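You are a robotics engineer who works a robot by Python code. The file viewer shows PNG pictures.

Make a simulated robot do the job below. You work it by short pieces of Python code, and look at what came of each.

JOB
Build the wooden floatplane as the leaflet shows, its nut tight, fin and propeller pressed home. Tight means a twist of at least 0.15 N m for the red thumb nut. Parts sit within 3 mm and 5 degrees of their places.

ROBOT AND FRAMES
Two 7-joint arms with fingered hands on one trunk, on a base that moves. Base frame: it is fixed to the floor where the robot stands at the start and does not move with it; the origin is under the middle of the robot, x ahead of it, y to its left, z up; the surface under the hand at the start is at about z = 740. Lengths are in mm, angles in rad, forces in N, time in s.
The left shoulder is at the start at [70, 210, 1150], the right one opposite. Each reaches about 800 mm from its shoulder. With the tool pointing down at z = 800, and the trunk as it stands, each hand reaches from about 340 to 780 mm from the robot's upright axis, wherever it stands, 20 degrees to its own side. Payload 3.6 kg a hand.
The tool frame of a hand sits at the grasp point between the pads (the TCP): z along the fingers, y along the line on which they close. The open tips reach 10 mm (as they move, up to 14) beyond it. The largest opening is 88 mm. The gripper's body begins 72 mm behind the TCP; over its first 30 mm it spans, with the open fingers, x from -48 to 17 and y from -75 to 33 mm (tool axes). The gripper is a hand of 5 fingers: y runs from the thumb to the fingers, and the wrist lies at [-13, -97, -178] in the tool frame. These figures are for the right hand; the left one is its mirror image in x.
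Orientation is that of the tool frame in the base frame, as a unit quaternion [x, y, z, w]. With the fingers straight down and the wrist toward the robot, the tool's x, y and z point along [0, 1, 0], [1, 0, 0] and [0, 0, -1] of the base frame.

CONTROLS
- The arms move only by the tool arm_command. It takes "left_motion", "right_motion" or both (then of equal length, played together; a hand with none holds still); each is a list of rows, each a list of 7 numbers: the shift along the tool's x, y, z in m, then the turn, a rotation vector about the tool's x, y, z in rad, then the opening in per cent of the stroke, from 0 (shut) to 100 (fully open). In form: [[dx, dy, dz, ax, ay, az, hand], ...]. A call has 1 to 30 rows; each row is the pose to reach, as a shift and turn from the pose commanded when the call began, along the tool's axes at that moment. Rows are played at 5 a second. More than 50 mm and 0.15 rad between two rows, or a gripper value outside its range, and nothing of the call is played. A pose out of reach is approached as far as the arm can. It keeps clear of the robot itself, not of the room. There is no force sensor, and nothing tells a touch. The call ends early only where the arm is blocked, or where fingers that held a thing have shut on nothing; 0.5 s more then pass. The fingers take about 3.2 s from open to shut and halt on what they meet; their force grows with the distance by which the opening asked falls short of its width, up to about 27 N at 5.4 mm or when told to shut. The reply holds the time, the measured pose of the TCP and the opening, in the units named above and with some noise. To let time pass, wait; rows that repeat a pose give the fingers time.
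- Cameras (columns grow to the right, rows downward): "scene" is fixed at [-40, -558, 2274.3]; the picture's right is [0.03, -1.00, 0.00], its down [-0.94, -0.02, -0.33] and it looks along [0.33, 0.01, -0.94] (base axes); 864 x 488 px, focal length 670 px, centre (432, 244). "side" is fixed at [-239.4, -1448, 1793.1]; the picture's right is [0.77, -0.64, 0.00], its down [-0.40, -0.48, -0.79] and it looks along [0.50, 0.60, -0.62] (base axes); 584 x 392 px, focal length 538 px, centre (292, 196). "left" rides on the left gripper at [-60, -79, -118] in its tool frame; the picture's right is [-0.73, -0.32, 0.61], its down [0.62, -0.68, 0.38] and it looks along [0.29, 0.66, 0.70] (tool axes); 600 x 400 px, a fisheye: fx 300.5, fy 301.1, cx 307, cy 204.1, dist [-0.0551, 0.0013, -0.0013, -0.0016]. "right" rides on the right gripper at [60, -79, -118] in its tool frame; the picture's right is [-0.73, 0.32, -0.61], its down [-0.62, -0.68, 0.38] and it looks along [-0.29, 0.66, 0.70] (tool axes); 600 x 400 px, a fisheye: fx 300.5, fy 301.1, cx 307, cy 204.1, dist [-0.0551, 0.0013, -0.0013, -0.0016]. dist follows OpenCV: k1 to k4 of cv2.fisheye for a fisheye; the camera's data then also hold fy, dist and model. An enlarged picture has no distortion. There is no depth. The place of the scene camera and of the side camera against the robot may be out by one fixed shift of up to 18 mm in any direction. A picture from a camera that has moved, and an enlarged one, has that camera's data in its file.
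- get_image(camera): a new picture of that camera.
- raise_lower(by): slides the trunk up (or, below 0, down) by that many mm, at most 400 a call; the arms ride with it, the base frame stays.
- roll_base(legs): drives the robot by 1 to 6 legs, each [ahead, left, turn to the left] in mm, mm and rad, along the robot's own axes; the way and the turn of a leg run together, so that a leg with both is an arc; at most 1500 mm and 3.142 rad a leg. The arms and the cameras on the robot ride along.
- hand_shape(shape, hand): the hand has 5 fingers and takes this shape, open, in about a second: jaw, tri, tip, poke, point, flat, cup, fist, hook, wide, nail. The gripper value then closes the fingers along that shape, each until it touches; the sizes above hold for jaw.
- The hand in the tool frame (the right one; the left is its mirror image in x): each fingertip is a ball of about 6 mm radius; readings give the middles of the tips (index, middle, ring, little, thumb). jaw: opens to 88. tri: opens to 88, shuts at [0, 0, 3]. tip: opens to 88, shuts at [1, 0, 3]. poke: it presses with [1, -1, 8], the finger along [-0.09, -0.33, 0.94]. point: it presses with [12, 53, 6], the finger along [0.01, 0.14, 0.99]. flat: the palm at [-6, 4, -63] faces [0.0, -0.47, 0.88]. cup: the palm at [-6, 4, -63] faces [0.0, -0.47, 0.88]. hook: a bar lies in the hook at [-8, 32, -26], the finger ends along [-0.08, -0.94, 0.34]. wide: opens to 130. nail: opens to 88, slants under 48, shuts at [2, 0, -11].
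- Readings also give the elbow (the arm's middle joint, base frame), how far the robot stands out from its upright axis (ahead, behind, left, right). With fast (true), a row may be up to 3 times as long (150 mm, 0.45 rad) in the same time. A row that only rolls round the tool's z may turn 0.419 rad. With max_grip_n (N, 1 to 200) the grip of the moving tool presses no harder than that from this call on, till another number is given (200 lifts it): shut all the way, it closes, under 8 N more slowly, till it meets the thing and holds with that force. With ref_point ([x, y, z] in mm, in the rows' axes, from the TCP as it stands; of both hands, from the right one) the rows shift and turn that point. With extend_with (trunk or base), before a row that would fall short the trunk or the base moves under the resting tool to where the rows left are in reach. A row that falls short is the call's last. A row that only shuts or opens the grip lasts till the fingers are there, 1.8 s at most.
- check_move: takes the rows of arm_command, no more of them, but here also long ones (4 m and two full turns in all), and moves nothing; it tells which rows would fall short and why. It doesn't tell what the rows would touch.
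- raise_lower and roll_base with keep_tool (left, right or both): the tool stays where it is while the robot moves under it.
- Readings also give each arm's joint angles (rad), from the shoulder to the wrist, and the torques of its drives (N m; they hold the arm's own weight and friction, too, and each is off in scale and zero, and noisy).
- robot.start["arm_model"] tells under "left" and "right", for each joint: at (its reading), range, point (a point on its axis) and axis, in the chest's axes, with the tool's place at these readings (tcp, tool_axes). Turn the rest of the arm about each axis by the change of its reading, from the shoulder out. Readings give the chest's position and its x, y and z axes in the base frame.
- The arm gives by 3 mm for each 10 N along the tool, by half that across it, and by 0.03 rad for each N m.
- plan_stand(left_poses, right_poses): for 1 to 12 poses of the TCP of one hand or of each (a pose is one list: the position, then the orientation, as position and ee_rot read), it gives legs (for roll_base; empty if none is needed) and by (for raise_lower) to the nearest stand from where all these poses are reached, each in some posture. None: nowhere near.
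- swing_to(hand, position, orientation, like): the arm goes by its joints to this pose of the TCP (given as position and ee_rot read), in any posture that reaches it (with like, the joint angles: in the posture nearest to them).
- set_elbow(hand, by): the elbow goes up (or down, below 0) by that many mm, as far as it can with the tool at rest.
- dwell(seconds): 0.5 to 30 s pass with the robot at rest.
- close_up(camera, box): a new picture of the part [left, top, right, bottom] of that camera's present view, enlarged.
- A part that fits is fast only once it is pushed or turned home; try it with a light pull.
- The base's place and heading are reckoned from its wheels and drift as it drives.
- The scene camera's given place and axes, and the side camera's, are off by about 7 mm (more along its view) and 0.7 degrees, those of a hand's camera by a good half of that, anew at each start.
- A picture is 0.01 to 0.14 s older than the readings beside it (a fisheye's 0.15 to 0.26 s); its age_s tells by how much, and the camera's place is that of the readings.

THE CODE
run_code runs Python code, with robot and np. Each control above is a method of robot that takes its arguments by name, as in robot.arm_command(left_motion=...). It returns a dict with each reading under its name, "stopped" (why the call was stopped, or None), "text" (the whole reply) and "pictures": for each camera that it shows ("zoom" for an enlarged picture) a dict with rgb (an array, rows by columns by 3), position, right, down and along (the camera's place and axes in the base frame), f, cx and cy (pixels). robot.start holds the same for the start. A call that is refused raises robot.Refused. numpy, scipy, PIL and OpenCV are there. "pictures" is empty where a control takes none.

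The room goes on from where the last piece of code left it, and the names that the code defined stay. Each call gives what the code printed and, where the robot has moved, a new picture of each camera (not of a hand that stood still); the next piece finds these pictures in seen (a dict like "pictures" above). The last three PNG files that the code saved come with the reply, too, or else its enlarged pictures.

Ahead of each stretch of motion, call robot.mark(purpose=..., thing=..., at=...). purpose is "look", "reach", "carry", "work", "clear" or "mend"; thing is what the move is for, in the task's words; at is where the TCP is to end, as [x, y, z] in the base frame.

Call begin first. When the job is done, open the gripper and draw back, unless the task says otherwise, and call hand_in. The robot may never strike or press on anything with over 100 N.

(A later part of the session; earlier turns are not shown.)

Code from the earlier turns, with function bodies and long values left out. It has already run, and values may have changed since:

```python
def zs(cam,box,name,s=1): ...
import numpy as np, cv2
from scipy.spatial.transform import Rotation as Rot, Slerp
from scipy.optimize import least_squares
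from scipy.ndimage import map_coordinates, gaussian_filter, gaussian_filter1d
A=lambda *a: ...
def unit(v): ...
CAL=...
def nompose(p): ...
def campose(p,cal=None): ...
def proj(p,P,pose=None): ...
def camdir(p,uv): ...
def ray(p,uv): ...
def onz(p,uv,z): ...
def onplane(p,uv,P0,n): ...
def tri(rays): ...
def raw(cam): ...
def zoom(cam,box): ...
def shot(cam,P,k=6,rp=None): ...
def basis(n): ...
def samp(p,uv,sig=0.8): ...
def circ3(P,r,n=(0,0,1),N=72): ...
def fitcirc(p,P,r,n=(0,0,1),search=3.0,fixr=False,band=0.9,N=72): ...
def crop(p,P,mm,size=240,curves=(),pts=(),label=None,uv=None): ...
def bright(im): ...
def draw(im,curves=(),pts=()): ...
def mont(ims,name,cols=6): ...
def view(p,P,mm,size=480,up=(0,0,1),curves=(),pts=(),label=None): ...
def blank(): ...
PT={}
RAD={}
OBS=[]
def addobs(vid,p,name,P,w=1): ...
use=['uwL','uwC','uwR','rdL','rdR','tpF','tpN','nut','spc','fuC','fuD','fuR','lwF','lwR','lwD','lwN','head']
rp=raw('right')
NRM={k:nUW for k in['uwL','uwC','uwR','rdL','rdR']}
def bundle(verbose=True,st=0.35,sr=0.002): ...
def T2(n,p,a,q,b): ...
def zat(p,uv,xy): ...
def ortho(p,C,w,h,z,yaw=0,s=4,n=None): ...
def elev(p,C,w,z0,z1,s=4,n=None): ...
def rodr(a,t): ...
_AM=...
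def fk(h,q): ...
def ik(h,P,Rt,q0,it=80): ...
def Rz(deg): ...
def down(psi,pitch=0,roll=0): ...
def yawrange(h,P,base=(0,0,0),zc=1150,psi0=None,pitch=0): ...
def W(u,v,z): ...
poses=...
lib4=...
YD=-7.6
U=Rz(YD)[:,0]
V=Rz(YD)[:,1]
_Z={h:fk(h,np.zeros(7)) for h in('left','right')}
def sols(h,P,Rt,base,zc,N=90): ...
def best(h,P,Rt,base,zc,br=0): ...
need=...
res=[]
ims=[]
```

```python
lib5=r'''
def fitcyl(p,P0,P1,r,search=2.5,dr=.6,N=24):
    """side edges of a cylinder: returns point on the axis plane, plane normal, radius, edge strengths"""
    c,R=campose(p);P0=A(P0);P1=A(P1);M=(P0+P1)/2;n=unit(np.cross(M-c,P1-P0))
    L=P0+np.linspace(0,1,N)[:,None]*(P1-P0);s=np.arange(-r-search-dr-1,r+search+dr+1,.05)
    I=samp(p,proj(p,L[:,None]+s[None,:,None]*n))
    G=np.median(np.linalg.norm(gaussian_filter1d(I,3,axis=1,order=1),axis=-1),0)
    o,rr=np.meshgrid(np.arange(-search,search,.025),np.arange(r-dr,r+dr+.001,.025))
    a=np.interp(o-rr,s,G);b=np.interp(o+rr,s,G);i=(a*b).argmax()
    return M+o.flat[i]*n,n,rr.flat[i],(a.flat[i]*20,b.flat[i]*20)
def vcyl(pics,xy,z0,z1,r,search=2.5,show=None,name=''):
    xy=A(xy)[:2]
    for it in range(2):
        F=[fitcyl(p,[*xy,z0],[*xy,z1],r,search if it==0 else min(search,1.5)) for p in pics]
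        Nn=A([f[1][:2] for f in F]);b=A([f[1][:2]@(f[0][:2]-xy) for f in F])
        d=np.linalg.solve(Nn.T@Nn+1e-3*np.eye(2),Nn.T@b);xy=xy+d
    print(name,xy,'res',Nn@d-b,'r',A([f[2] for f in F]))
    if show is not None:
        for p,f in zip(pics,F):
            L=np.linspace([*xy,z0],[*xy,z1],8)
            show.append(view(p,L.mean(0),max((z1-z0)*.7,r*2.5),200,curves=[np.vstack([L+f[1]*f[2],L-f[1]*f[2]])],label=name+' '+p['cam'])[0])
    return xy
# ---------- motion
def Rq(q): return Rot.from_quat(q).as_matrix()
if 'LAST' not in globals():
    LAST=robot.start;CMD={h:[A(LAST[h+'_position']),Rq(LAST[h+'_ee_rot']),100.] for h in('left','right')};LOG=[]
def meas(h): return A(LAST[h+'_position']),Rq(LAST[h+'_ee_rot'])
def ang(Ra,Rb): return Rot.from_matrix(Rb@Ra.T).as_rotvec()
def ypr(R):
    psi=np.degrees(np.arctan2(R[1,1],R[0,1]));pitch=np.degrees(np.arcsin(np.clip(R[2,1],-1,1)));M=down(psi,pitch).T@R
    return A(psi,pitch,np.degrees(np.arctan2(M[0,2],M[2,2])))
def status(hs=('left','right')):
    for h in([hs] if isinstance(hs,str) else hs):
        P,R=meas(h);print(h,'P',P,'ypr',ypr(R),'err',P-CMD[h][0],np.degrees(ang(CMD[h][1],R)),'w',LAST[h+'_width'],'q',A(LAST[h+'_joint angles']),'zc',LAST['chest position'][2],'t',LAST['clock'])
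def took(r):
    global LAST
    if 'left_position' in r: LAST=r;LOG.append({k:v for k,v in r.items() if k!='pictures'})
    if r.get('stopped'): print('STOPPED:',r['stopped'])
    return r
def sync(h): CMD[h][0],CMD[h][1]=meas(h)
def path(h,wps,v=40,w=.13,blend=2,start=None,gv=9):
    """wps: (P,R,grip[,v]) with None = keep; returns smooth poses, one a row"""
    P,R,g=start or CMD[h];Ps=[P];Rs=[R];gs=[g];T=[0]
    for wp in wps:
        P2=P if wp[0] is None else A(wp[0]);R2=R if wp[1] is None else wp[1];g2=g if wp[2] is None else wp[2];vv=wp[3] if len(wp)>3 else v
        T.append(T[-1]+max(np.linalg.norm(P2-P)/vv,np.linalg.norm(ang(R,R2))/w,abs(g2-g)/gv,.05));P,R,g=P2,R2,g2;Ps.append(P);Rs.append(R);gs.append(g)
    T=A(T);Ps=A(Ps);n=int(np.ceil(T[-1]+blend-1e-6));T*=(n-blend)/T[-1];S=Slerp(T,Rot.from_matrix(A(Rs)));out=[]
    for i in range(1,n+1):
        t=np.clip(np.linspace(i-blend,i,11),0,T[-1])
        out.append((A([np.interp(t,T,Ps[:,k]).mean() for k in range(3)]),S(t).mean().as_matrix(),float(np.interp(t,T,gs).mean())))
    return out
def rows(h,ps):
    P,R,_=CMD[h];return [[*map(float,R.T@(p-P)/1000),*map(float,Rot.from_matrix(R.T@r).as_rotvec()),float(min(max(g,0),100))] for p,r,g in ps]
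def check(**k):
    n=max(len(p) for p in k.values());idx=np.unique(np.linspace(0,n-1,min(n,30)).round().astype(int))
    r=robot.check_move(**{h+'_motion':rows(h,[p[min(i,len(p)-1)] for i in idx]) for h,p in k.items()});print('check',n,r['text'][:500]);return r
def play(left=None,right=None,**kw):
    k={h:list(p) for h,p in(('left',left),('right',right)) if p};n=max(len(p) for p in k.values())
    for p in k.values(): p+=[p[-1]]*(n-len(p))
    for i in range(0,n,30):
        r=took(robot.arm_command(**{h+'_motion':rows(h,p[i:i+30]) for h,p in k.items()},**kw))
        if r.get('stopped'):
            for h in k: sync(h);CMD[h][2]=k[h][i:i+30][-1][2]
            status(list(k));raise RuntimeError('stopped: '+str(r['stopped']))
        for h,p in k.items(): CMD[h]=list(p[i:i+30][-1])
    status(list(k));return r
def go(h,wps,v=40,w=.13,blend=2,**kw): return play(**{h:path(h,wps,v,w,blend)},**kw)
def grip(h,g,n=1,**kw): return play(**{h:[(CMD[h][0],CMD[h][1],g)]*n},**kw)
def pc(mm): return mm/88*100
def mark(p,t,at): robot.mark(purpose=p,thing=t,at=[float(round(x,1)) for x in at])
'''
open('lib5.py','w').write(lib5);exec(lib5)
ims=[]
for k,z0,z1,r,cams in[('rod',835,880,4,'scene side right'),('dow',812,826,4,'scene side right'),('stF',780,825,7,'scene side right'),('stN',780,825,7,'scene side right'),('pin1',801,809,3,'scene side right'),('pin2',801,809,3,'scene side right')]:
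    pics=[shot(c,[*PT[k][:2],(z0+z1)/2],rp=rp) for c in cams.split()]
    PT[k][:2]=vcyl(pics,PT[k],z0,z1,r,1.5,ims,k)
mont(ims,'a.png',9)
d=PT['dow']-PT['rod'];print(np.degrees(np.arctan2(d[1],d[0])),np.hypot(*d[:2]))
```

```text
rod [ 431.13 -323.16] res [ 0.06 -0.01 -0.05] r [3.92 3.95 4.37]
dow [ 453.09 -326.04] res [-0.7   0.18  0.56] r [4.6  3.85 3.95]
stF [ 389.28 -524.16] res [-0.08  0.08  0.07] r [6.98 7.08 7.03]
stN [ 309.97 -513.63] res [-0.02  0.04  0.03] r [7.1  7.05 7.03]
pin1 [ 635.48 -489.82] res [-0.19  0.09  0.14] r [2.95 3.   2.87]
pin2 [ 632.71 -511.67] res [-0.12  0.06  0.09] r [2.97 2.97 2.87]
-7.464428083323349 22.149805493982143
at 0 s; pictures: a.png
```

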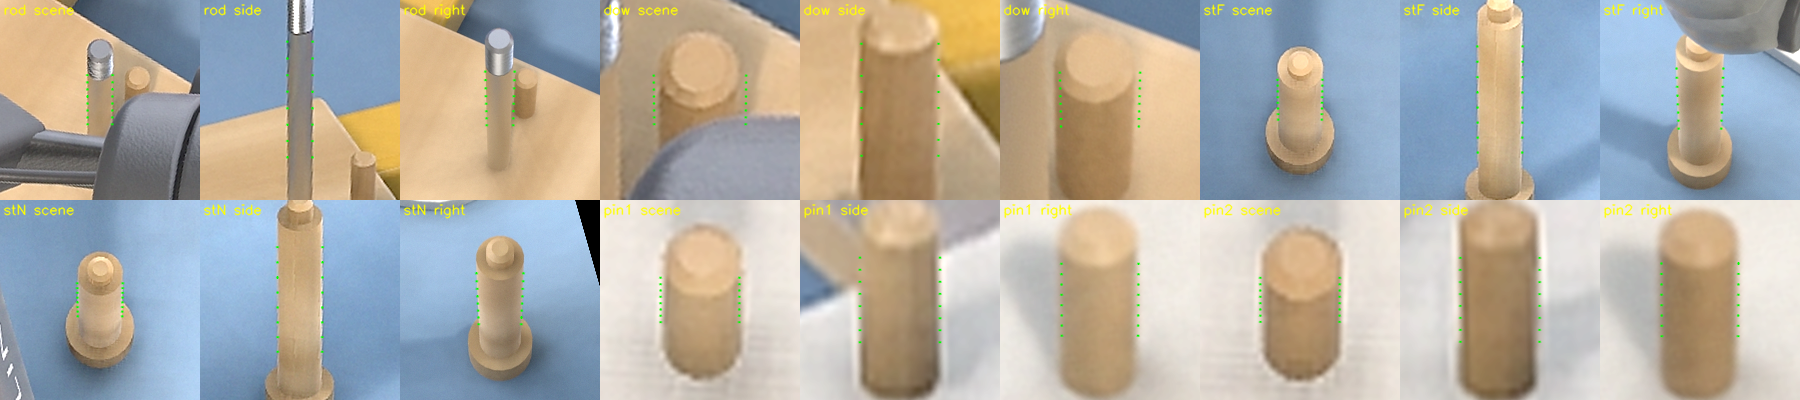

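```python
mark('reach','lower wing',[480,-614,762])
r=took(robot.roll_base(legs=[[11.5,-325,-0.1326]]));print(r['text'])
```

```text
clock: 2.5
left_position: [546.4, -441.2, 1096.0]
left_ee_rot: [0.751, 0.66, 0.0, -0.001]
left_width: 87.7
left_shape: jaw
left_fingertips: [[-5.2, 49.6, 3.0], [9.6, 49.6, 3.2], [22.5, 49.1, -0.1], [35.5, 47.8, -16.3], [0.5, -49.3, 0.7]]
left_joint angles: [1.941, 0.188, -1.656, 1.477, 1.311, -1.412, 1.321]
left_joint torques: [15.13, 2.76, 6.77, -1.23, -0.69, 0.1, -0.12]
left_elbow: [375.0, -133.7, 1258.0]
right_position: [312.3, -789.9, 1078.0]
right_ee_rot: [0.751, 0.66, -0.001, -0.001]
right_width: 87.7
right_shape: jaw
right_fingertips: [[5.5, 48.8, 2.3], [-8.9, 50.1, 2.7], [-22.4, 49.4, 0.1], [-35.7, 48.3, -16.4], [-0.2, -50.2, 1.3]]
right_joint angles: [-1.068, 1.333, 1.543, 2.194, 1.499, -1.415, 0.389]
right_joint torques: [2.68, 5.99, 6.96, -0.74, -0.08, 0.41, -0.02]
right_elbow: [-47.1, -837.2, 1128.0]
trunk travel left (down, up): [-686.0, 254.0]
robot x, y, heading: [-11.7, -323.3, -0.127]
stands out: [631.0, 267.0, 300.0, 577.0]
chest position: [-8.4, -323.4, 1151.2]
chest axes: [[0.9916, -0.1291, -0.0019], [0.1291, 0.9916, 0.0004], [0.0019, -0.0006, 1.0]]
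at 2 s; pictures: scene, right, left, side
```

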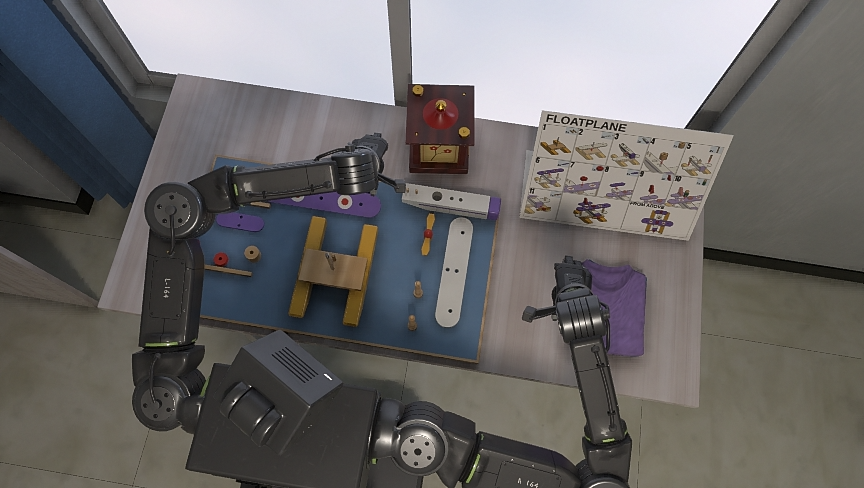

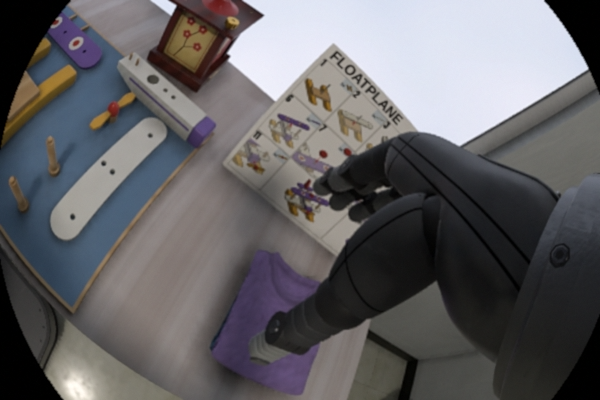

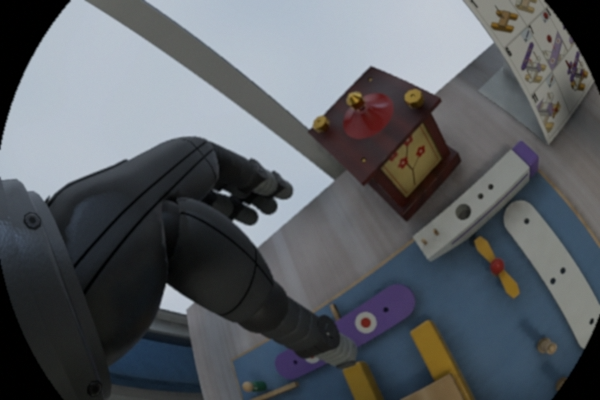

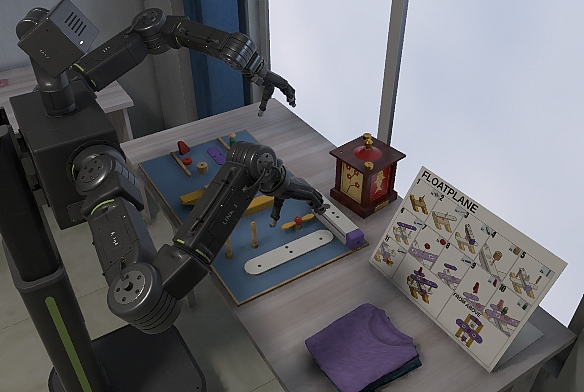

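```python
lib2=r'''
LEVEL=[['lwF','lwR','lwD','lwN'],['fuC','fuD','fuR'],['uwL','uwC','uwR'],['tpF','tpN']]
DIST=[('lwF','lwN',200,.15),('uwL','uwR',200,.15)]
PIV=A(431,-324,0)
if 'STAND' not in globals(): STAND=[np.zeros(4)];VP={};GAUGE={k:PT[k].copy() for k in['lwR','spc']};GONE=set()
def st2w(P,R,s=-1):
    d=STAND[s];Q=Rz(np.degrees(d[3]));return Q@(P-PIV)+PIV+d[:3],Q@R
def w2st(P,R,s=-1):
    d=STAND[s];Q=Rz(np.degrees(d[3])).T;return Q@(P-PIV-d[:3])+PIV,Q@R
def meas(h): return st2w(A(LAST[h+'_position']),Rq(LAST[h+'_ee_rot']))
TC=A(0,0,152)
def tag(p,cam):
    p=dict(p);p['cam']=cam;p['st']=len(STAND)-1;p['v']=cam+str(len(LOG)) if cam in('left','right') else cam;return p
def raw(cam): return tag(robot.get_image(camera=cam)['pictures'][cam],cam)
def zoom(cam,box): return tag(robot.close_up(camera=cam,box=[float(b) for b in box])['pictures']['zoom'],cam)
def campose(p):
    if 'pose' in p: return p['pose']
    c,R=nompose(p);d=CAL[p['cam']]
    if p['cam'] in('left','right'):
        c,R=st2w(c,R,p.get('st',0));v=VP.get(p.get('v'))
        if v is not None:
            Q=Rot.from_rotvec(v[3:]).as_matrix();c=c+R@(v[:3]+TC-Q@TC);R=R@Q
    return c+R@d[:3], R@Rot.from_rotvec(d[3:]).as_matrix()
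def addobs(p,name,P,w=1):
    OBS[:]=[o for o in OBS if not(o['v']==p['v'] and o['name']==name)]
    OBS.append(dict(v=p['v'],st=p['st'],cam=p['cam'],nom=nompose(p),name=name,d=camdir(p,proj(p,P)),w=w))
def inview(rp,P,m=8):
    c,R=campose(rp)
    if unit(A(P)-c)@R[:,2]<.5: return False
    u,v=proj(rp,P);H,W=rp['rgb'].shape[:2];return m<u<W-m and m<v<H-m
def observe(cam,names=None,search=3,ims=None,mininl=.75):
    rp=raw(cam);out=[]
    for k in names or [k for k in use if k not in GONE]:
        P=PT[k]
        if not inview(rp,P): continue
        s=shot(cam,P,rp=rp);uv=proj(s,P)
        if not(20<uv[0]<s['rgb'].shape[1]-20 and 20<uv[1]<s['rgb'].shape[0]-20): continue
        n=NRM.get(k,(0,0,1)) if not k.startswith('head') else campose(s)[0]-P
        Q,rr,inl=fitcirc(s,P,RAD[k],n,search=search);ok=inl>mininl and abs(rr-RAD[k])<.35
        if ok: addobs(s,k,Q);out.append('%s(%.1f %.1f)'%(k,*(Q-P)[:2]))
        if ims is not None: ims.append(crop(s,Q,rr*1.7,110,[circ3(Q,rr,n,24)],label='%s %.1f%s'%(k,inl,'' if ok else ' X')))
    print(cam,' '.join(out));return rp
def bundle(verbose=True,st=0.35,sr=0.002):
    cams=list(CAL);cnt={}
    for o in OBS: cnt[o['name']]=cnt.get(o['name'],0)+1
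    names=[n for n in cnt if cnt[n]>1];ob=[o for o in OBS if o['name'] in names]
    views=list(dict.fromkeys(o['v'] for o in ob if o['cam'] in('left','right')));nv=len(views);ns=len(STAND)
    ci=np.array([cams.index(o['cam']) for o in ob]);ni=np.array([names.index(o['name']) for o in ob])
    vi=np.array([views.index(o['v']) if o['v'] in views else nv for o in ob]);si=np.array([o.get('st',0) if o['v'] in views else ns for o in ob])
    C=A([o['nom'][0] for o in ob]);R=A([o['nom'][1] for o in ob]);D=A([o['d'] for o in ob]);Wt=A([o['w'] for o in ob])
    E=A([basis(d) for d in D]);sig=np.where(ci<2,0.1,0.07)
    def un(x): return x[:24].reshape(4,6),x[24:24+6*nv].reshape(-1,6),x[24+6*nv:24+6*nv+4*ns].reshape(-1,4),x[24+6*nv+4*ns:].reshape(-1,3)
    def res(x):
        cal,vp,S,P=un(x);v=np.vstack([vp,np.zeros(6)])[vi];s=np.vstack([S,np.zeros(4)])[si]
        Q=Rot.from_rotvec(-s[:,3:]*A(0,0,1)).apply(P[ni]-PIV-s[:,:3])+PIV
        Q=np.einsum('ni,nij->nj',Q-C,R)
        Q=Rot.from_rotvec(-v[:,3:]).apply(Q-v[:,:3]-TC)+TC
        Q=Rot.from_rotvec(-cal[ci,3:]).apply(Q-cal[ci,:3])
        return np.einsum('nkj,nj->nk',E,Q)
    def f(x):
        cal,vp,S,P=un(x);e=res(x)*(Wt/sig)[:,None];e=e/(1+(e/3)**2)**.25
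        out=[e.ravel(),(cal/A([[15]*3+[.01]*3]*2+[[2.5]*3+[.0045]*3]*2)).ravel(),(vp/A([st]*3+[sr]*3)).ravel(),(S/A(20,20,10,.02)).ravel(),np.diff(S[:,2])/.1]
        out+=[(P[names.index('lwR')]-GAUGE['lwR'])/.02,[(P[names.index('spc')]-GAUGE['spc'])[0]/.02]]
        for g in LEVEL:
            z=A([P[names.index(n),2] for n in g if n in names])
            if len(z)>1: out.append((z-z.mean())/.1)
        for a,b,d,sg in DIST:
            if a in names and b in names: out.append([(np.linalg.norm(P[names.index(a)]-P[names.index(b)])-d)/sg])
        return np.concatenate(out)
    x0=np.concatenate([A([CAL[c] for c in cams]).ravel(),A([VP.get(v,np.zeros(6)) for v in views]).ravel(),A(STAND).ravel(),A([PT[n] for n in names]).ravel()])
    s=least_squares(f,x0,x_scale='jac',max_nfev=25);cal,vp,S,P=un(s.x)
    sd=un(np.sqrt(np.diag(np.linalg.inv(s.jac.T@s.jac))))
    old={h:w2st(*CMD[h][:2]) for h in CMD}
    for i,c in enumerate(cams): CAL[c]=cal[i].copy()
    for i,n in enumerate(names): PT[n]=P[i].copy()
    for i,v in enumerate(views): VP[v]=vp[i].copy()
    STAND[:]=[x.copy() for x in S]
    for h in CMD: CMD[h][:2]=st2w(*old[h])
    e=np.linalg.norm(res(s.x),axis=1)
    if verbose:
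        for i,c in list(enumerate(cams))[2:]: print(c,cal[i,:3],np.degrees(cal[i,3:]),'sd',sd[0][i,:3])
    print('stand',S[-1,:3],np.degrees(S[-1,3]).round(2),'sd',sd[2][-1,:3],*[(v,str(vp[i,:3]),str(vp[i,3:]*1000)) for i,v in list(enumerate(views))[-2:]])
    print('rms',np.sqrt((e**2).mean()).round(3),'bad',[(o['v'],o['name'],round(float(x),2)) for o,x in zip(ob,e) if x>.3])
'''
open('lib2.py','w').write(lib2);exec(lib2)
STAND.append(STAND[-1].copy());sync('left');sync('right')
ims=[];observe('right',search=8,ims=ims);observe('left',search=8,ims=ims);mont(ims,'a.png',12);bundle()
for k,z0,z1,r,cams in[('rod',835,880,4,'scene'),('dow',808,822,4,'scene')]:
    vcyl([shot('scene',PT[k])],PT[k],z0,z1,r,1.5,None,k)
```

```text
right uwR(0.6 5.6) rdR(0.5 6.0) fuC(1.6 5.1) fuD(1.8 5.0) fuR(1.9 4.9) lwF(1.3 4.3) lwR(0.9 4.0) lwD(0.8 4.2) lwN(0.4 3.7)
left uwL(-0.8 8.1) uwR(-0.2 6.7) rdR(-0.4 7.1) fuC(0.8 5.8) fuD(1.0 5.5) fuR(1.0 5.5) lwF(0.6 5.1) lwR(0.0 4.7) lwD(-0.1 4.8) head(-3.1 4.5)
left [-0.    2.24  0.28] [0.17 0.1  0.05] sd [1.78 1.84 1.77]
right [ 2.08 -0.31  0.79] [-0.1   0.35 -0.34] sd [1.8  1.8  1.79]
stand [ 1.76 -3.75 -1.92] -0.33 sd [2.08 1.82 1.75] ('right1', '[-0.24 -0.14  0.04]', '[-0.28 -1.15 -0.74]') ('left1', '[0.51 0.07 0.25]', '[-0.49  0.46 -0.11]')
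rms 0.048 bad []
rod [ 431.   -322.89] res [-0.] r [4.02]
dow [ 452.88 -325.59] res [0.] r [3.82]
at 2 s; pictures: a.png
```

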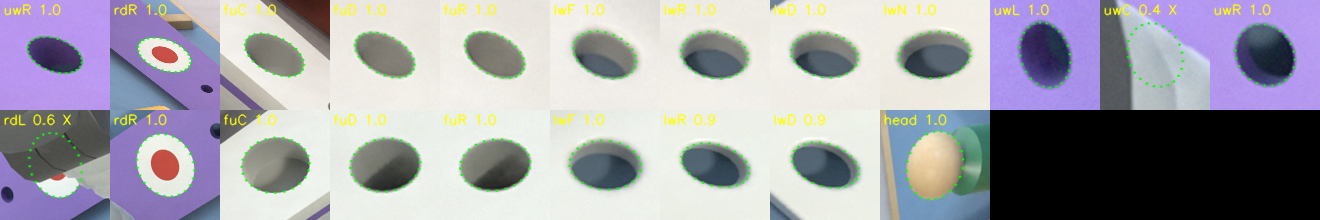

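```python
PT['rod']=A(431.1,-323.0,902.8);PT['dow']=A(452.9,-325.85,830);O=PT['rod']*A(1,1,0)
G=PT['lwR']+33*U+5*V;print(G)
ps=path('right',[(A(G[0],G[1],870)-10*V,down(75),pc(72)),(A(G[0],G[1],805),down(82.4),pc(70),25)])
full=ps+path('right',[(A(G[0],G[1],765),None,None),(A(G[0],G[1],930),None,None),(W(5,-33,930),down(-7.6),None),(W(5,-33,810),None,None)],start=ps[-1])
r=check(right=full)
```

```text
[ 480.83 -613.93  761.27]
check 39 right hand would fall short: row 10, 11, 12, 13, 14, 15, 16, 25, 26, 27, 28, 29, 30 (row 10: joint 1, 5 at its end (1 is at the shoulder); short by 16.0 mm and 0.052 rad; another posture of the arm reaches the last pose; with extend_with the robot looks for a place from which the rows are in reach)
right fingertips at the last pose, as now bent (base frame): [[479.0, -355.0, 811.0], [478.0, -369.0, 810.0], [477.0, -382.0, 813.0], [473.0, -395.0, 829.0], [380.0, -347.0, 812.0]]
at 2 s; pictures: scene, side
```

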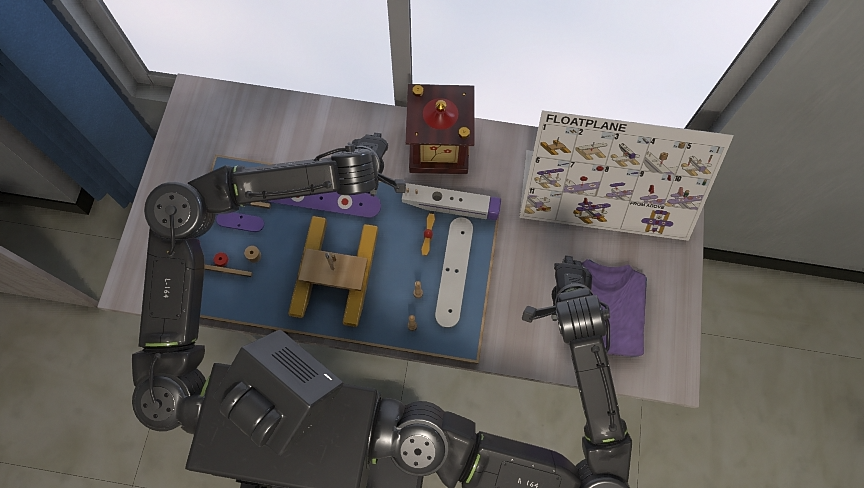

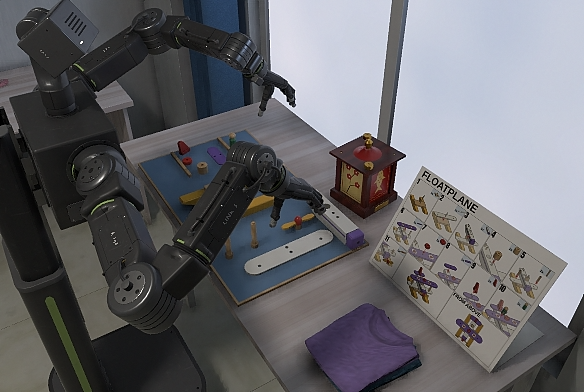

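```python
def here():
    x,y,t=LAST['robot x, y, heading'];P,R=st2w(A(x,y,0),Rz(np.degrees(t)));return (P[0],P[1],np.degrees(np.arctan2(R[1,0],R[0,0])))
def showsol(h,P,R,zc=None,base=None,step=3):
    o=sols(h,P,R,base or here(),zc or LAST['chest position'][2])
    if o is None: print('out of reach');return
    for b,(q,m,E) in enumerate(o):
        for i in np.where(m>0)[0][::step]: print('  br',b,q[i],'m %.2f'%m[i],'elbow',E[i].round())
print('pick');showsol('right',A(G[0],G[1],765),down(82.4))
print('hi');showsol('right',W(5,-33,915),down(-7.6),step=2)
print('lo');showsol('right',W(5,-33,810),down(-7.6),step=2)
```

```text
pick
  br 0 [ 1.63 -0.15  2.51  1.23 -1.63 -1.28 -2.64] m 0.00 elbow [ 374. -180.   -4.]
  br 0 [ 1.48  0.73 -2.17  1.23  2.59 -0.81 -1.68] m 0.27 elbow [ 309. -396.  -38.]
  br 0 [ 1.33  0.79 -1.9   1.23  2.34 -0.89 -1.55] m 0.53 elbow [ 295. -406.  -64.]
  br 0 [ 1.17  0.81 -1.61  1.23  2.11 -0.98 -1.46] m 0.43 elbow [ 282. -410.  -91.]
  br 0 [ 1.    0.79 -1.31  1.23  1.91 -1.1  -1.4 ] m 0.32 elbow [ 270. -407. -120.]
  br 0 [ 0.85  0.75 -1.03  1.23  1.73 -1.22 -1.36] m 0.20 elbow [ 259. -399. -148.]
  br 0 [ 0.73  0.67 -0.78  1.23  1.56 -1.34 -1.35] m 0.07 elbow [ 251. -384. -174.]
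  br 1 [ 1.63 -0.15  2.51  1.23  1.51  1.28  0.5 ] m 0.00 elbow [ 374. -180.   -4.]
  br 1 [ 1.56  0.68 -2.34  1.23 -0.37  0.77  1.36] m 0.23 elbow [ 318. -386.  -22.]
  br 1 [ 1.43  0.75 -2.08  1.23 -0.64  0.83  1.51] m 0.48 elbow [ 304. -400.  -46.]
  br 1 [ 1.28  0.8  -1.8   1.23 -0.88  0.92  1.63] m 0.50 elbow [ 291. -408.  -73.]
  br 1 [ 1.11  0.81 -1.51  1.23 -1.1   1.02  1.71] m 0.39 elbow [ 277. -410. -101.]
  br 1 [ 0.95  0.78 -1.22  1.23 -1.29  1.14  1.76] m 0.28 elbow [ 266. -405. -129.]
  br 1 [ 0.81  0.73 -0.95  1.23 -1.47  1.26  1.78] m 0.16 elbow [ 256. -394. -157.]
  br 1 [ 0.69  0.65 -0.7   1.23 -1.64  1.38  1.79] m 0.03 elbow [ 248. -378. -182.]
hi
  br 0 [ 2.28 -0.13 -2.41  2.05  1.16 -0.81  2.32] m 0.02 elbow [ 311. -151.  180.]
  br 0 [ 2.2  -0.04 -2.34  2.05  1.13 -0.92  2.25] m 0.11 elbow [ 327. -175.  163.]
  br 0 [ 2.11  0.04 -2.26  2.05  1.1  -1.03  2.19] m 0.19 elbow [ 341. -197.  142.]
  br 0 [ 2.02  0.11 -2.18  2.05  1.06 -1.14  2.12] m 0.26 elbow [ 352. -217.  118.]
  br 0 [ 1.92  0.17 -2.09  2.05  1.02 -1.24  2.06] m 0.17 elbow [ 361. -235.   91.]
  br 0 [ 1.81  0.22 -1.99  2.05  0.97 -1.35  1.99] m 0.07 elbow [ 367. -250.   61.]
  br 1 [ 2.28 -0.13 -2.41  2.05 -1.99  0.81 -0.82] m 0.02 elbow [ 311. -151.  180.]
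  br 1 [ 2.2  -0.04 -2.34  2.05 -2.01  0.92 -0.89] m 0.11 elbow [ 327. -175.  163.]
  br 1 [ 2.11  0.04 -2.26  2.05 -2.04  1.03 -0.95] m 0.19 elbow [ 341. -197.  142.]
  br 1 [ 2.02  0.11 -2.18  2.05 -2.08  1.14 -1.02] m 0.26 elbow [ 352. -217.  118.]
  br 1 [ 1.92  0.17 -2.09  2.05 -2.12  1.24 -1.08] m 0.17 elbow [ 361. -235.   91.]
  br 1 [ 1.81  0.22 -1.99  2.05 -2.17  1.35 -1.15] m 0.07 elbow [ 367. -250.   61.]
lo
  br 0 [ 1.91 -0.14 -2.48  1.92  0.87 -0.95  2.44] m 0.01 elbow [ 359. -147.   79.]
  br 0 [ 1.84 -0.06 -2.4   1.92  0.84 -1.04  2.35] m 0.09 elbow [ 367. -171.   60.]
  br 0 [ 1.76  0.02 -2.32  1.92  0.81 -1.13  2.26] m 0.17 elbow [ 373. -193.   39.]
  br 0 [ 1.67  0.09 -2.23  1.92  0.76 -1.21  2.17] m 0.20 elbow [ 375. -214.   14.]
  br 0 [ 1.58  0.16 -2.13  1.92  0.72 -1.29  2.08] m 0.12 elbow [ 374. -232.  -12.]
  br 0 [ 1.48  0.21 -2.03  1.92  0.66 -1.36  1.99] m 0.05 elbow [ 370. -247.  -39.]
  br 1 [ 1.91 -0.14 -2.48  1.92 -2.27  0.95 -0.7 ] m 0.01 elbow [ 359. -147.   79.]
  br 1 [ 1.84 -0.06 -2.4   1.92 -2.3   1.04 -0.79] m 0.09 elbow [ 367. -171.   60.]
  br 1 [ 1.76  0.02 -2.32  1.92 -2.34  1.13 -0.88] m 0.17 elbow [ 373. -193.   39.]
  br 1 [ 1.67  0.09 -2.23  1.92 -2.38  1.21 -0.97] m 0.20 elbow [ 375. -214.   14.]
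  br 1 [ 1.58  0.16 -2.13  1.92 -2.42  1.29 -1.06] m 0.12 elbow [ 374. -232.  -12.]
  br 1 [ 1.48  0.21 -2.03  1.92 -2.48  1.36 -1.15] m 0.05 elbow [ 370. -247.  -39.]
at 2 s; pictures: none, as the robot has not moved
```

```python
def fkw(h,q):
    b=here();Rb=Rz(b[2]);t=A(b[0],b[1],LAST['chest position'][2])+Rb@A(3.7,-1.7,0);p,R,Ps,As=fk(h,q);return Rb@p+t,Rb@R,Ps@Rb.T+t
def simswing(h,q1):
    q0=A(LAST[h+'_joint angles'])
    for s in np.linspace(0,1,7):
        p,R,Ps=fkw(h,q0+(q1-q0)*s);print('  tcp',p.round(),ypr(R).round(),'elbow',Ps[3].round(),'wrist',Ps[5].round())
def swing(h,P,R,like=None):
    p,r=w2st(A(P),R);kw={} if like is None else dict(like=[float(x) for x in like])
    res=took(robot.swing_to(hand=h,position=p.tolist(),orientation=Rot.from_matrix(r).as_quat().tolist(),**kw))
    if res.get('stopped'): sync(h)
    else: CMD[h][:2]=A(P),R
    status(h);return res
H=A(G[0],G[1],860);m,q,E=best('right',H,down(82.4),here(),1151);print(m,q);simswing('right',q)
```

```text
0.46201205419675073 [ 1.64  0.86 -2.06  1.42  2.4  -0.93 -1.43]
  tcp [ 311. -791. 1082.] [-8.  0. -0.] elbow [ -45. -839. 1130.] wrist [ 212. -790. 1260.]
  tcp [ 323. -773. 1015.] [ 7. -2. 12.] elbow [ -35. -835. 1083.] wrist [ 238. -832. 1190.]
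  tcp [ 356. -716.  960.] [23.  4. 22.] elbow [   4. -828. 1040.] wrist [ 288. -831. 1113.]
  tcp [ 395. -637.  924.] [41. 13. 25.] elbow [  65. -819. 1020.] wrist [ 354. -788. 1054.]
  tcp [ 424. -567.  898.] [59. 18. 21.] elbow [ 134. -808. 1033.] wrist [ 415. -727. 1023.]
  tcp [ 448. -548.  871.] [74. 13. 11.] elbow [ 191. -796. 1080.] wrist [ 456. -690. 1016.]
  tcp [ 481. -615.  861.] [82. -0. -0.] elbow [ 222. -785. 1155.] wrist [ 481. -712. 1039.]
at 2 s; pictures: none, as the robot has not moved
```

```python
H=A(G[0],G[1],875);mark('reach','lower wing',[G[0],G[1],765])
swing('right',H,down(82.4),like=[1.45,.88,-1.8,1.42,2.2,-1.05,-1.38])
ims=[];observe('right',search=5,ims=ims);bundle()
go('right',[(A(G[0],G[1],805),down(82.4),pc(70),25)])
rp=observe('right',search=3,ims=ims);mont(ims,'a.png',12);bundle();print(LAST['right_fingertips'])
```

```text
right P [ 481.19 -615.04  875.58] ypr [82.44  0.11  0.12] err [ 0.36 -1.11  0.58] [0.12 0.11 0.04] w 87.8 q [ 1.54  0.92 -1.82  1.45  2.24 -1.03 -1.31] zc 1152.1 t 7.6
right uwC(-0.5 -6.7) fuD(-0.5 -3.4) fuR(-0.4 -3.2) lwR(0.9 -3.2) lwD(0.9 -3.5) lwN(1.8 -3.5) head(2.2 -1.7)
left [-0.22  0.86  1.64] [0.16 0.12 0.06] sd [1.2  1.09 1.33]
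right [ 3.34 -1.27  1.93] [-0.06  0.31 -0.33] sd [1.12 0.81 1.26]
stand [ 0.07 -3.08 -1.33] -0.33 sd [1.   0.56 1.74] ('left1', '[0.52 0.04 0.29]', '[-0.56  0.54 -0.07]') ('right2', '[ 0.61 -0.44 -0.68]', '[ 1.97 -0.6   1.22]')
rms 0.051 bad []
right P [ 481.24 -612.77  805.17] ypr [82.56  0.01 -0.11] err [0.41 1.16 0.17] [-0.01 -0.11  0.16] w 68.8 q [ 1.37  0.85 -1.8   1.33  2.22 -0.95 -1.42] zc 1152.1 t 9.1
right uwL(-0.4 -2.6) uwC(-0.3 -1.8) rdL(-0.2 -1.9) spc(0.1 -4.2) fuD(-0.0 -0.3) fuR(0.0 -0.2) lwR(0.3 -0.5) lwD(0.3 -0.6) lwN(0.8 -0.7) head(0.5 -0.3)
left [-0.16  0.89  1.63] [0.17 0.1  0.06] sd [1.18 1.07 1.31]
right [ 3.45 -1.3   1.9 ] [-0.04  0.3  -0.3 ] sd [1.1  0.78 1.26]
stand [-0.12 -3.13 -1.17] -0.33 sd [0.97 0.52 1.74] ('right2', '[ 0.6  -0.24 -0.54]', '[ 1.62 -0.13  0.74]') ('right3', '[ 0.17 -0.3  -0.32]', '[ 1.17 -1.05  1.25]')
rms 0.052 bad []
[[4.8, 40.0, 2.9], [-8.6, 40.9, 3.4], [-22.6, 42.1, 0.0], [-35.9, 41.0, -12.8], [-0.3, -40.4, 3.2]]
at 9 s; pictures: scene, right, side, a.png
```

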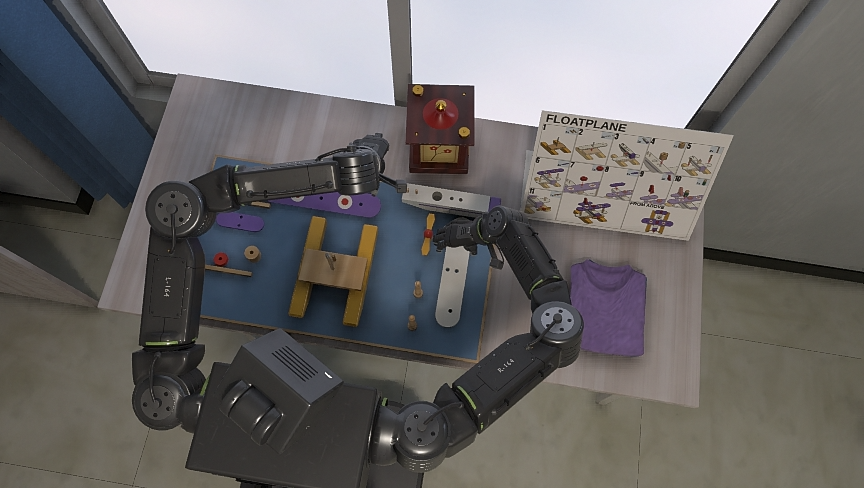

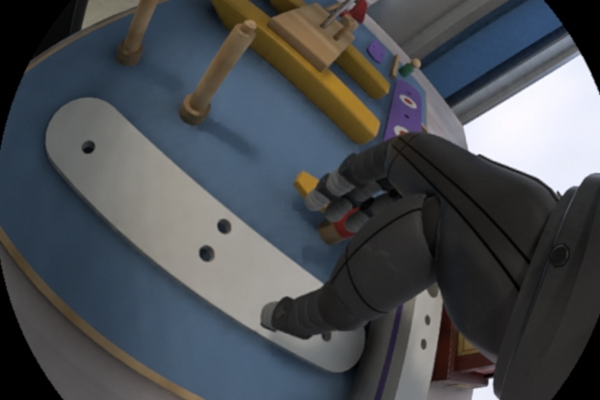

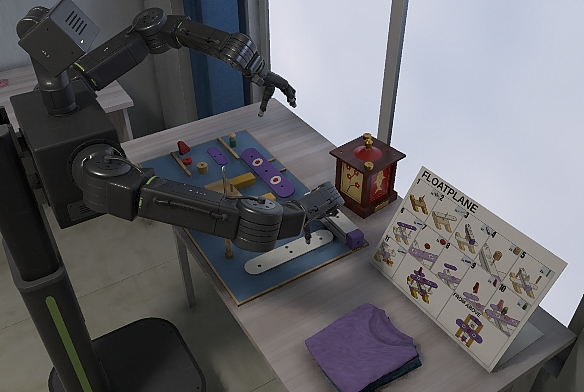

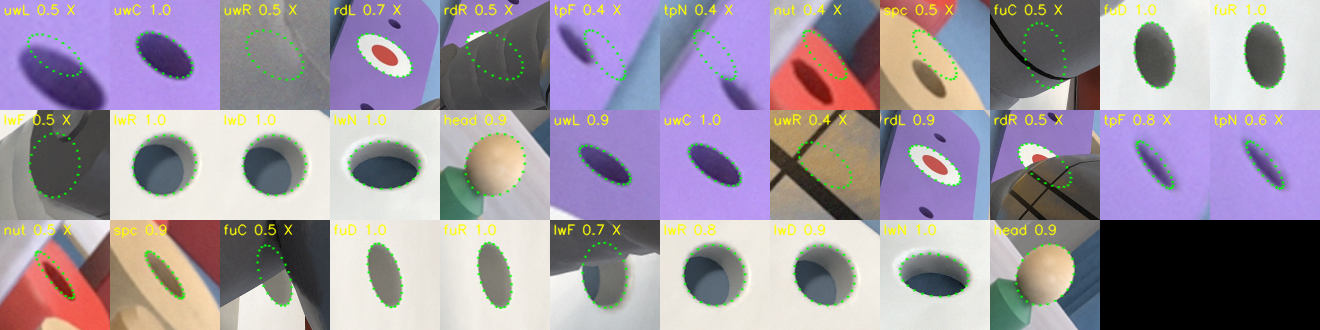

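```python
def nomX(h):
    p=robot.start['pictures'][h];c,R=nompose(p);return R
XS={'left':[],'right':[]}
def addX(h,rp,rd):
    c,R=nompose(rp);P=A(rd[h+'_position']);T=Rq(rd[h+'_ee_rot']);XS[h].append(np.concatenate([T.T@(c-P),Rot.from_matrix(T.T@R).as_rotvec()]))
addX('right',robot.start['pictures']['right'],robot.start);addX('left',robot.start['pictures']['left'],robot.start);addX('right',rp,LAST);addX('left',raw('left'),LAST)
for h in XS: print(h,[(x[:3],x[3:]*1000) for x in XS[h]])
def tips(h):
    P,R=meas(h);return P+A(LAST[h+'_fingertips'])@R.T
def tipview(h,cams,idx=(0,4),mm=22,size=330):
    T=tips(h);ims=[]
    for i in idx:
        for c in cams:
            s=shot(c,T[i],4 if c in('left','right') else 6)
            if s is None: continue
            ims.append(view(s,T[i],mm,size,curves=[circ3(t,6,campose(s)[0]-t,30) for t in T],label='%s tip%d'%(c,i))[0])
    return ims
mont(tipview('right',['right','side','scene','left']),'a.png',4)
```

```text
left [(array([ -62.11,  -78.26, -115.95]), array([ -682.77,  -797.78, -2377.84])), (array([ -59.22,  -77.37, -117.12]), array([ -683.42,  -798.36, -2376.7 ]))]
right [(array([  59.75,  -79.55, -116.3 ]), array([-683.86,  798.23, 2373.76])), (array([  59.75,  -79.82, -116.23]), array([-683.96,  796.16, 2376.74]))]
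at 9 s; pictures: a.png
```

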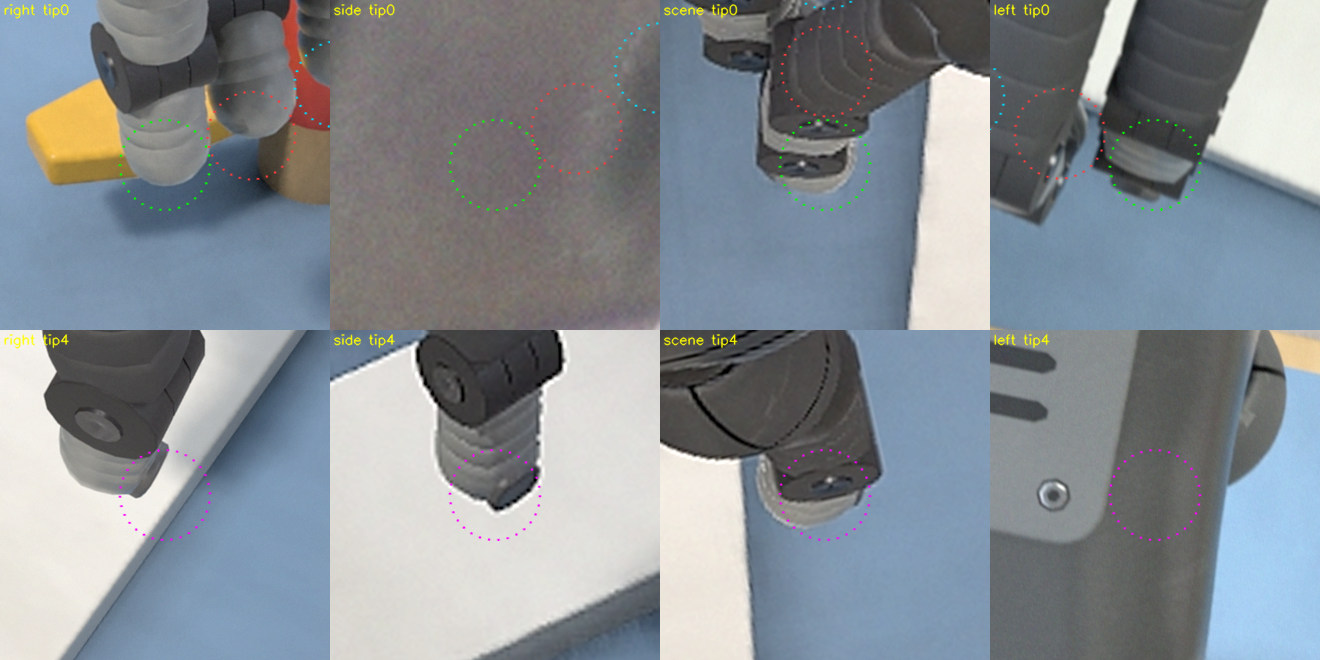

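```python
T=tips('right');VW={};ims=[]
for nm,c,i in[('ir','right',0),('is','scene',0),('il','left',0),('tr','right',4),('ts','scene',4),('td','side',4)]:
    s=shot(c,T[i]+A(0,0,10),4.5 if c=='right' else 6);im,VW[nm]=view(s,T[i]+A(0,0,10),25,500,pts=[T[i]],label=nm)
    im=(255*(im/255)**.7).astype(np.uint8);ims.append(im)
mont(ims,'a.png',3)
```

```text
at 9 s; pictures: a.png
```

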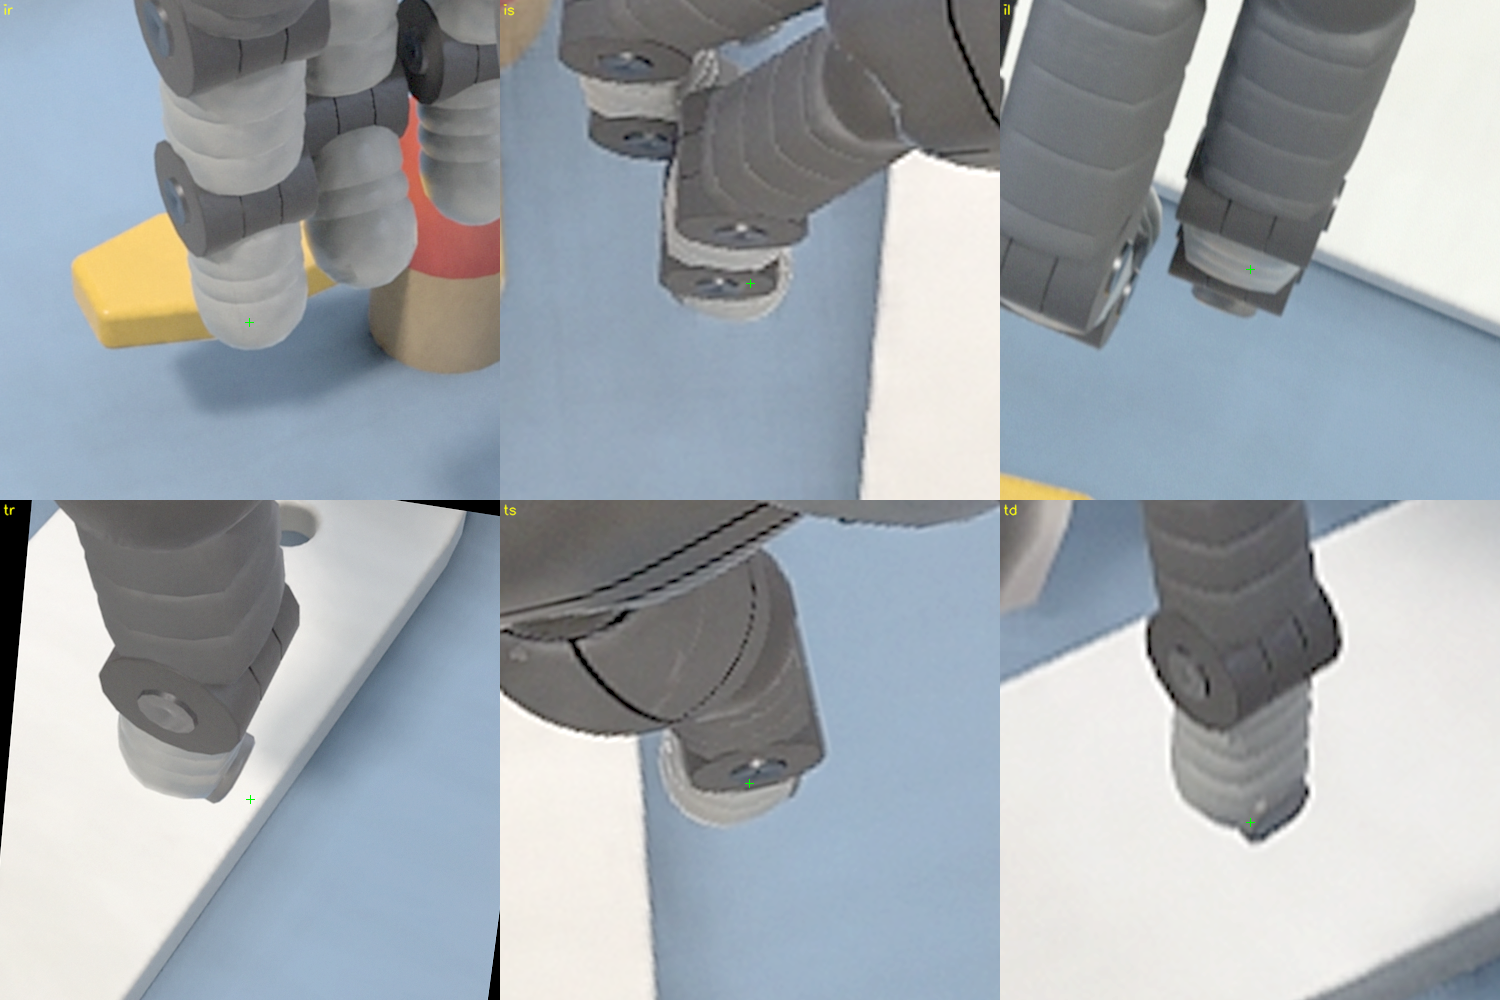

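```python
def tv(h,name,**k):
    P,e=tri([ray(VW[n],uv) for n,uv in k.items()]);T,R=meas(h);print(name,'world',P,'tool',R.T@(P-T),e);return P
tv('right','idx tip ctr',ir=(249,293),**{'is':(238,267)})
tv('right','idx DIP pin',ir=(174,206),**{'is':(218,287)})
tv('right','idx PIP pin',ir=(158,30),**{'is':(241,235)})
tv('right','th tip ctr',tr=(183,236),ts=(226,262),td=(238,266))
tv('right','th pin',tr=(166,213),ts=(258,272),td=(188,173))
tv('right','th nail tip',tr=(237,275),td=(285,325))
```

```text
idx tip ctr world [ 482.15 -571.35  805.41] tool [ 4.28 41.26 -0.08] [0.05 0.05]
idx DIP pin world [ 475.25 -569.02  818.54] tool [ 11.4   42.68 -13.22] [0.3 0.3]
idx PIP pin world [ 472.92 -571.24  840.89] tool [ 13.38  40.17 -35.58] [0.1 0.1]
th tip ctr world [ 476.53 -648.71  808.69] tool [ -0.16 -36.18  -3.36] [3.55 1.83 1.92]
th pin world [ 468.24 -650.98  827.33] tool [  7.73 -39.5  -22.01] [2.41 1.2  1.34]
th nail tip world [ 484.17 -648.17  792.77] tool [ -7.63 -34.66  12.57] [0.86 0.86]
at 9 s; pictures: none, as the robot has not moved
```

```python
P=tv('right','th pin s+d',ts=(258,272),td=(188,173));print(proj(VW['tr'],P))
tv('right','th pin r+d',tr=(166,213),td=(188,173));tv('right','th pin r+s',tr=(166,213),ts=(258,272))
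tv('right','th tip s+d',ts=(226,262),td=(238,266))
s=VW['tr']['src'];print(s['f'],s['cx'],s['cy'],s['age_s'],s['position'],rp['position'],s['v'])
tv('right','idx DIP ctr s+l',il=(233,262),**{'is':(218,215)})
ims=[];observe('right',['lwR','lwD','lwN'],ims=ims);observe('side',['lwR','lwD','lwN','lwF'],ims=ims);observe('scene',['lwR','lwD','lwN'],ims=ims);mont(ims,'a.png',12)
```

```text
th pin s+d world [ 468.56 -652.2   826.82] tool [  7.26 -40.67 -21.51] [0.02 0.02]
[206.71 226.28]
th pin r+d world [ 473.61 -645.64  818.69] tool [  3.11 -33.51 -13.37] [0.64 0.64]
th pin r+s world [ 465.03 -651.24  834.39] tool [ 10.87 -40.17 -29.08] [0.96 0.96]
th tip s+d world [ 476.73 -650.56  807.97] tool [ -0.59 -37.99  -2.65] [0.08 0.08]
1241.1 471.4 -312.8 0.195 [ 413.4 -681.2  922.6] [ 413.4 -681.2  922.6] right3
idx DIP ctr s+l world [ 482.35 -569.34  820.75] tool [  4.32  43.28 -15.42] [0.05 0.05]
right lwR(-0.0 0.0) lwD(0.0 -0.1) lwN(-0.0 -0.0)
side lwR(-0.0 0.0) lwD(-0.0 -0.0) lwN(0.0 0.0) lwF(-0.1 0.1)
scene lwR(0.1 0.0) lwD(0.1 -0.0) lwN(0.2 -0.0)
at 9 s; pictures: a.png
```

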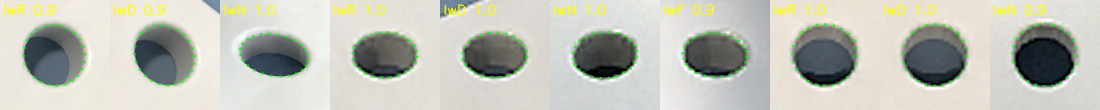

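```python
T=tips('left');ims=[]
for nm,c,i in[('il','left',0),('is','scene',0),('id','side',0),('tl','left',4),('ts','scene',4),('td','side',4)]:
    s=shot(c,T[i]+A(0,0,10),4.5 if c=='left' else 6);im,VW[nm+'L']=view(s,T[i]+A(0,0,10),25,400,pts=[T[i]],label=nm)
    im=(255*(im/255)**.7).astype(np.uint8);ims.append(im)
mont(ims,'a.png',3)
```

```text
at 9 s; pictures: a.png
```

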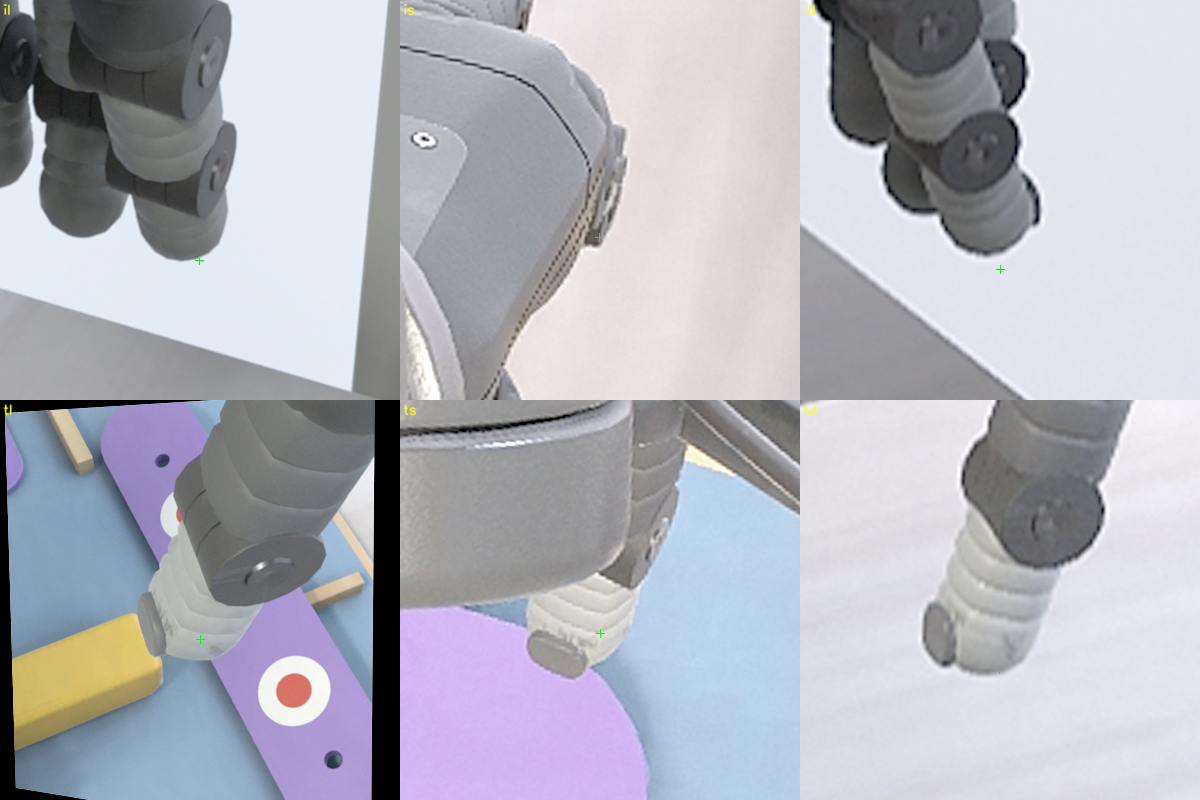

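```python
tv('left','th pin',tlL=(270,172),tsL=(257,140),tdL=(253,122))
tv('left','th nail',tlL=(152,224),tsL=(157,255),tdL=(138,234))
tv('left','th ctr',tlL=(196,209),tsL=(180,217),tdL=(183,223))
tv('left','ix DIP',ilL=(220,171),idL=(183,153))
tv('left','ix ctr',ilL=(181,215),idL=(186,209))
print(LAST['left_fingertips'])
```

```text
th pin world [ 498.92 -446.27 1116.41] tool [ -5.63 -44.56 -22.02] [0.98 0.4  0.62]
th nail world [ 489.03 -435.55 1098.58] tool [  3.6  -55.76  -4.14] [1.06 0.38 0.73]
th ctr world [ 494.66 -437.27 1099.2 ] tool [  2.64 -49.96  -4.77] [0.98 0.43 0.62]
ix DIP world [ 585.88 -462.54 1111.61] tool [-10.11  43.8  -17.4 ] [0.26 0.26]
ix ctr world [ 591.79 -456.04 1098.93] tool [-2.93 48.81 -4.69] [0.2 0.2]
[[-5.2, 49.6, 3.0], [9.6, 49.6, 3.2], [22.5, 49.1, -0.1], [35.5, 47.8, -16.3], [0.5, -49.3, 0.7]]
at 9 s; pictures: none, as the robot has not moved
```

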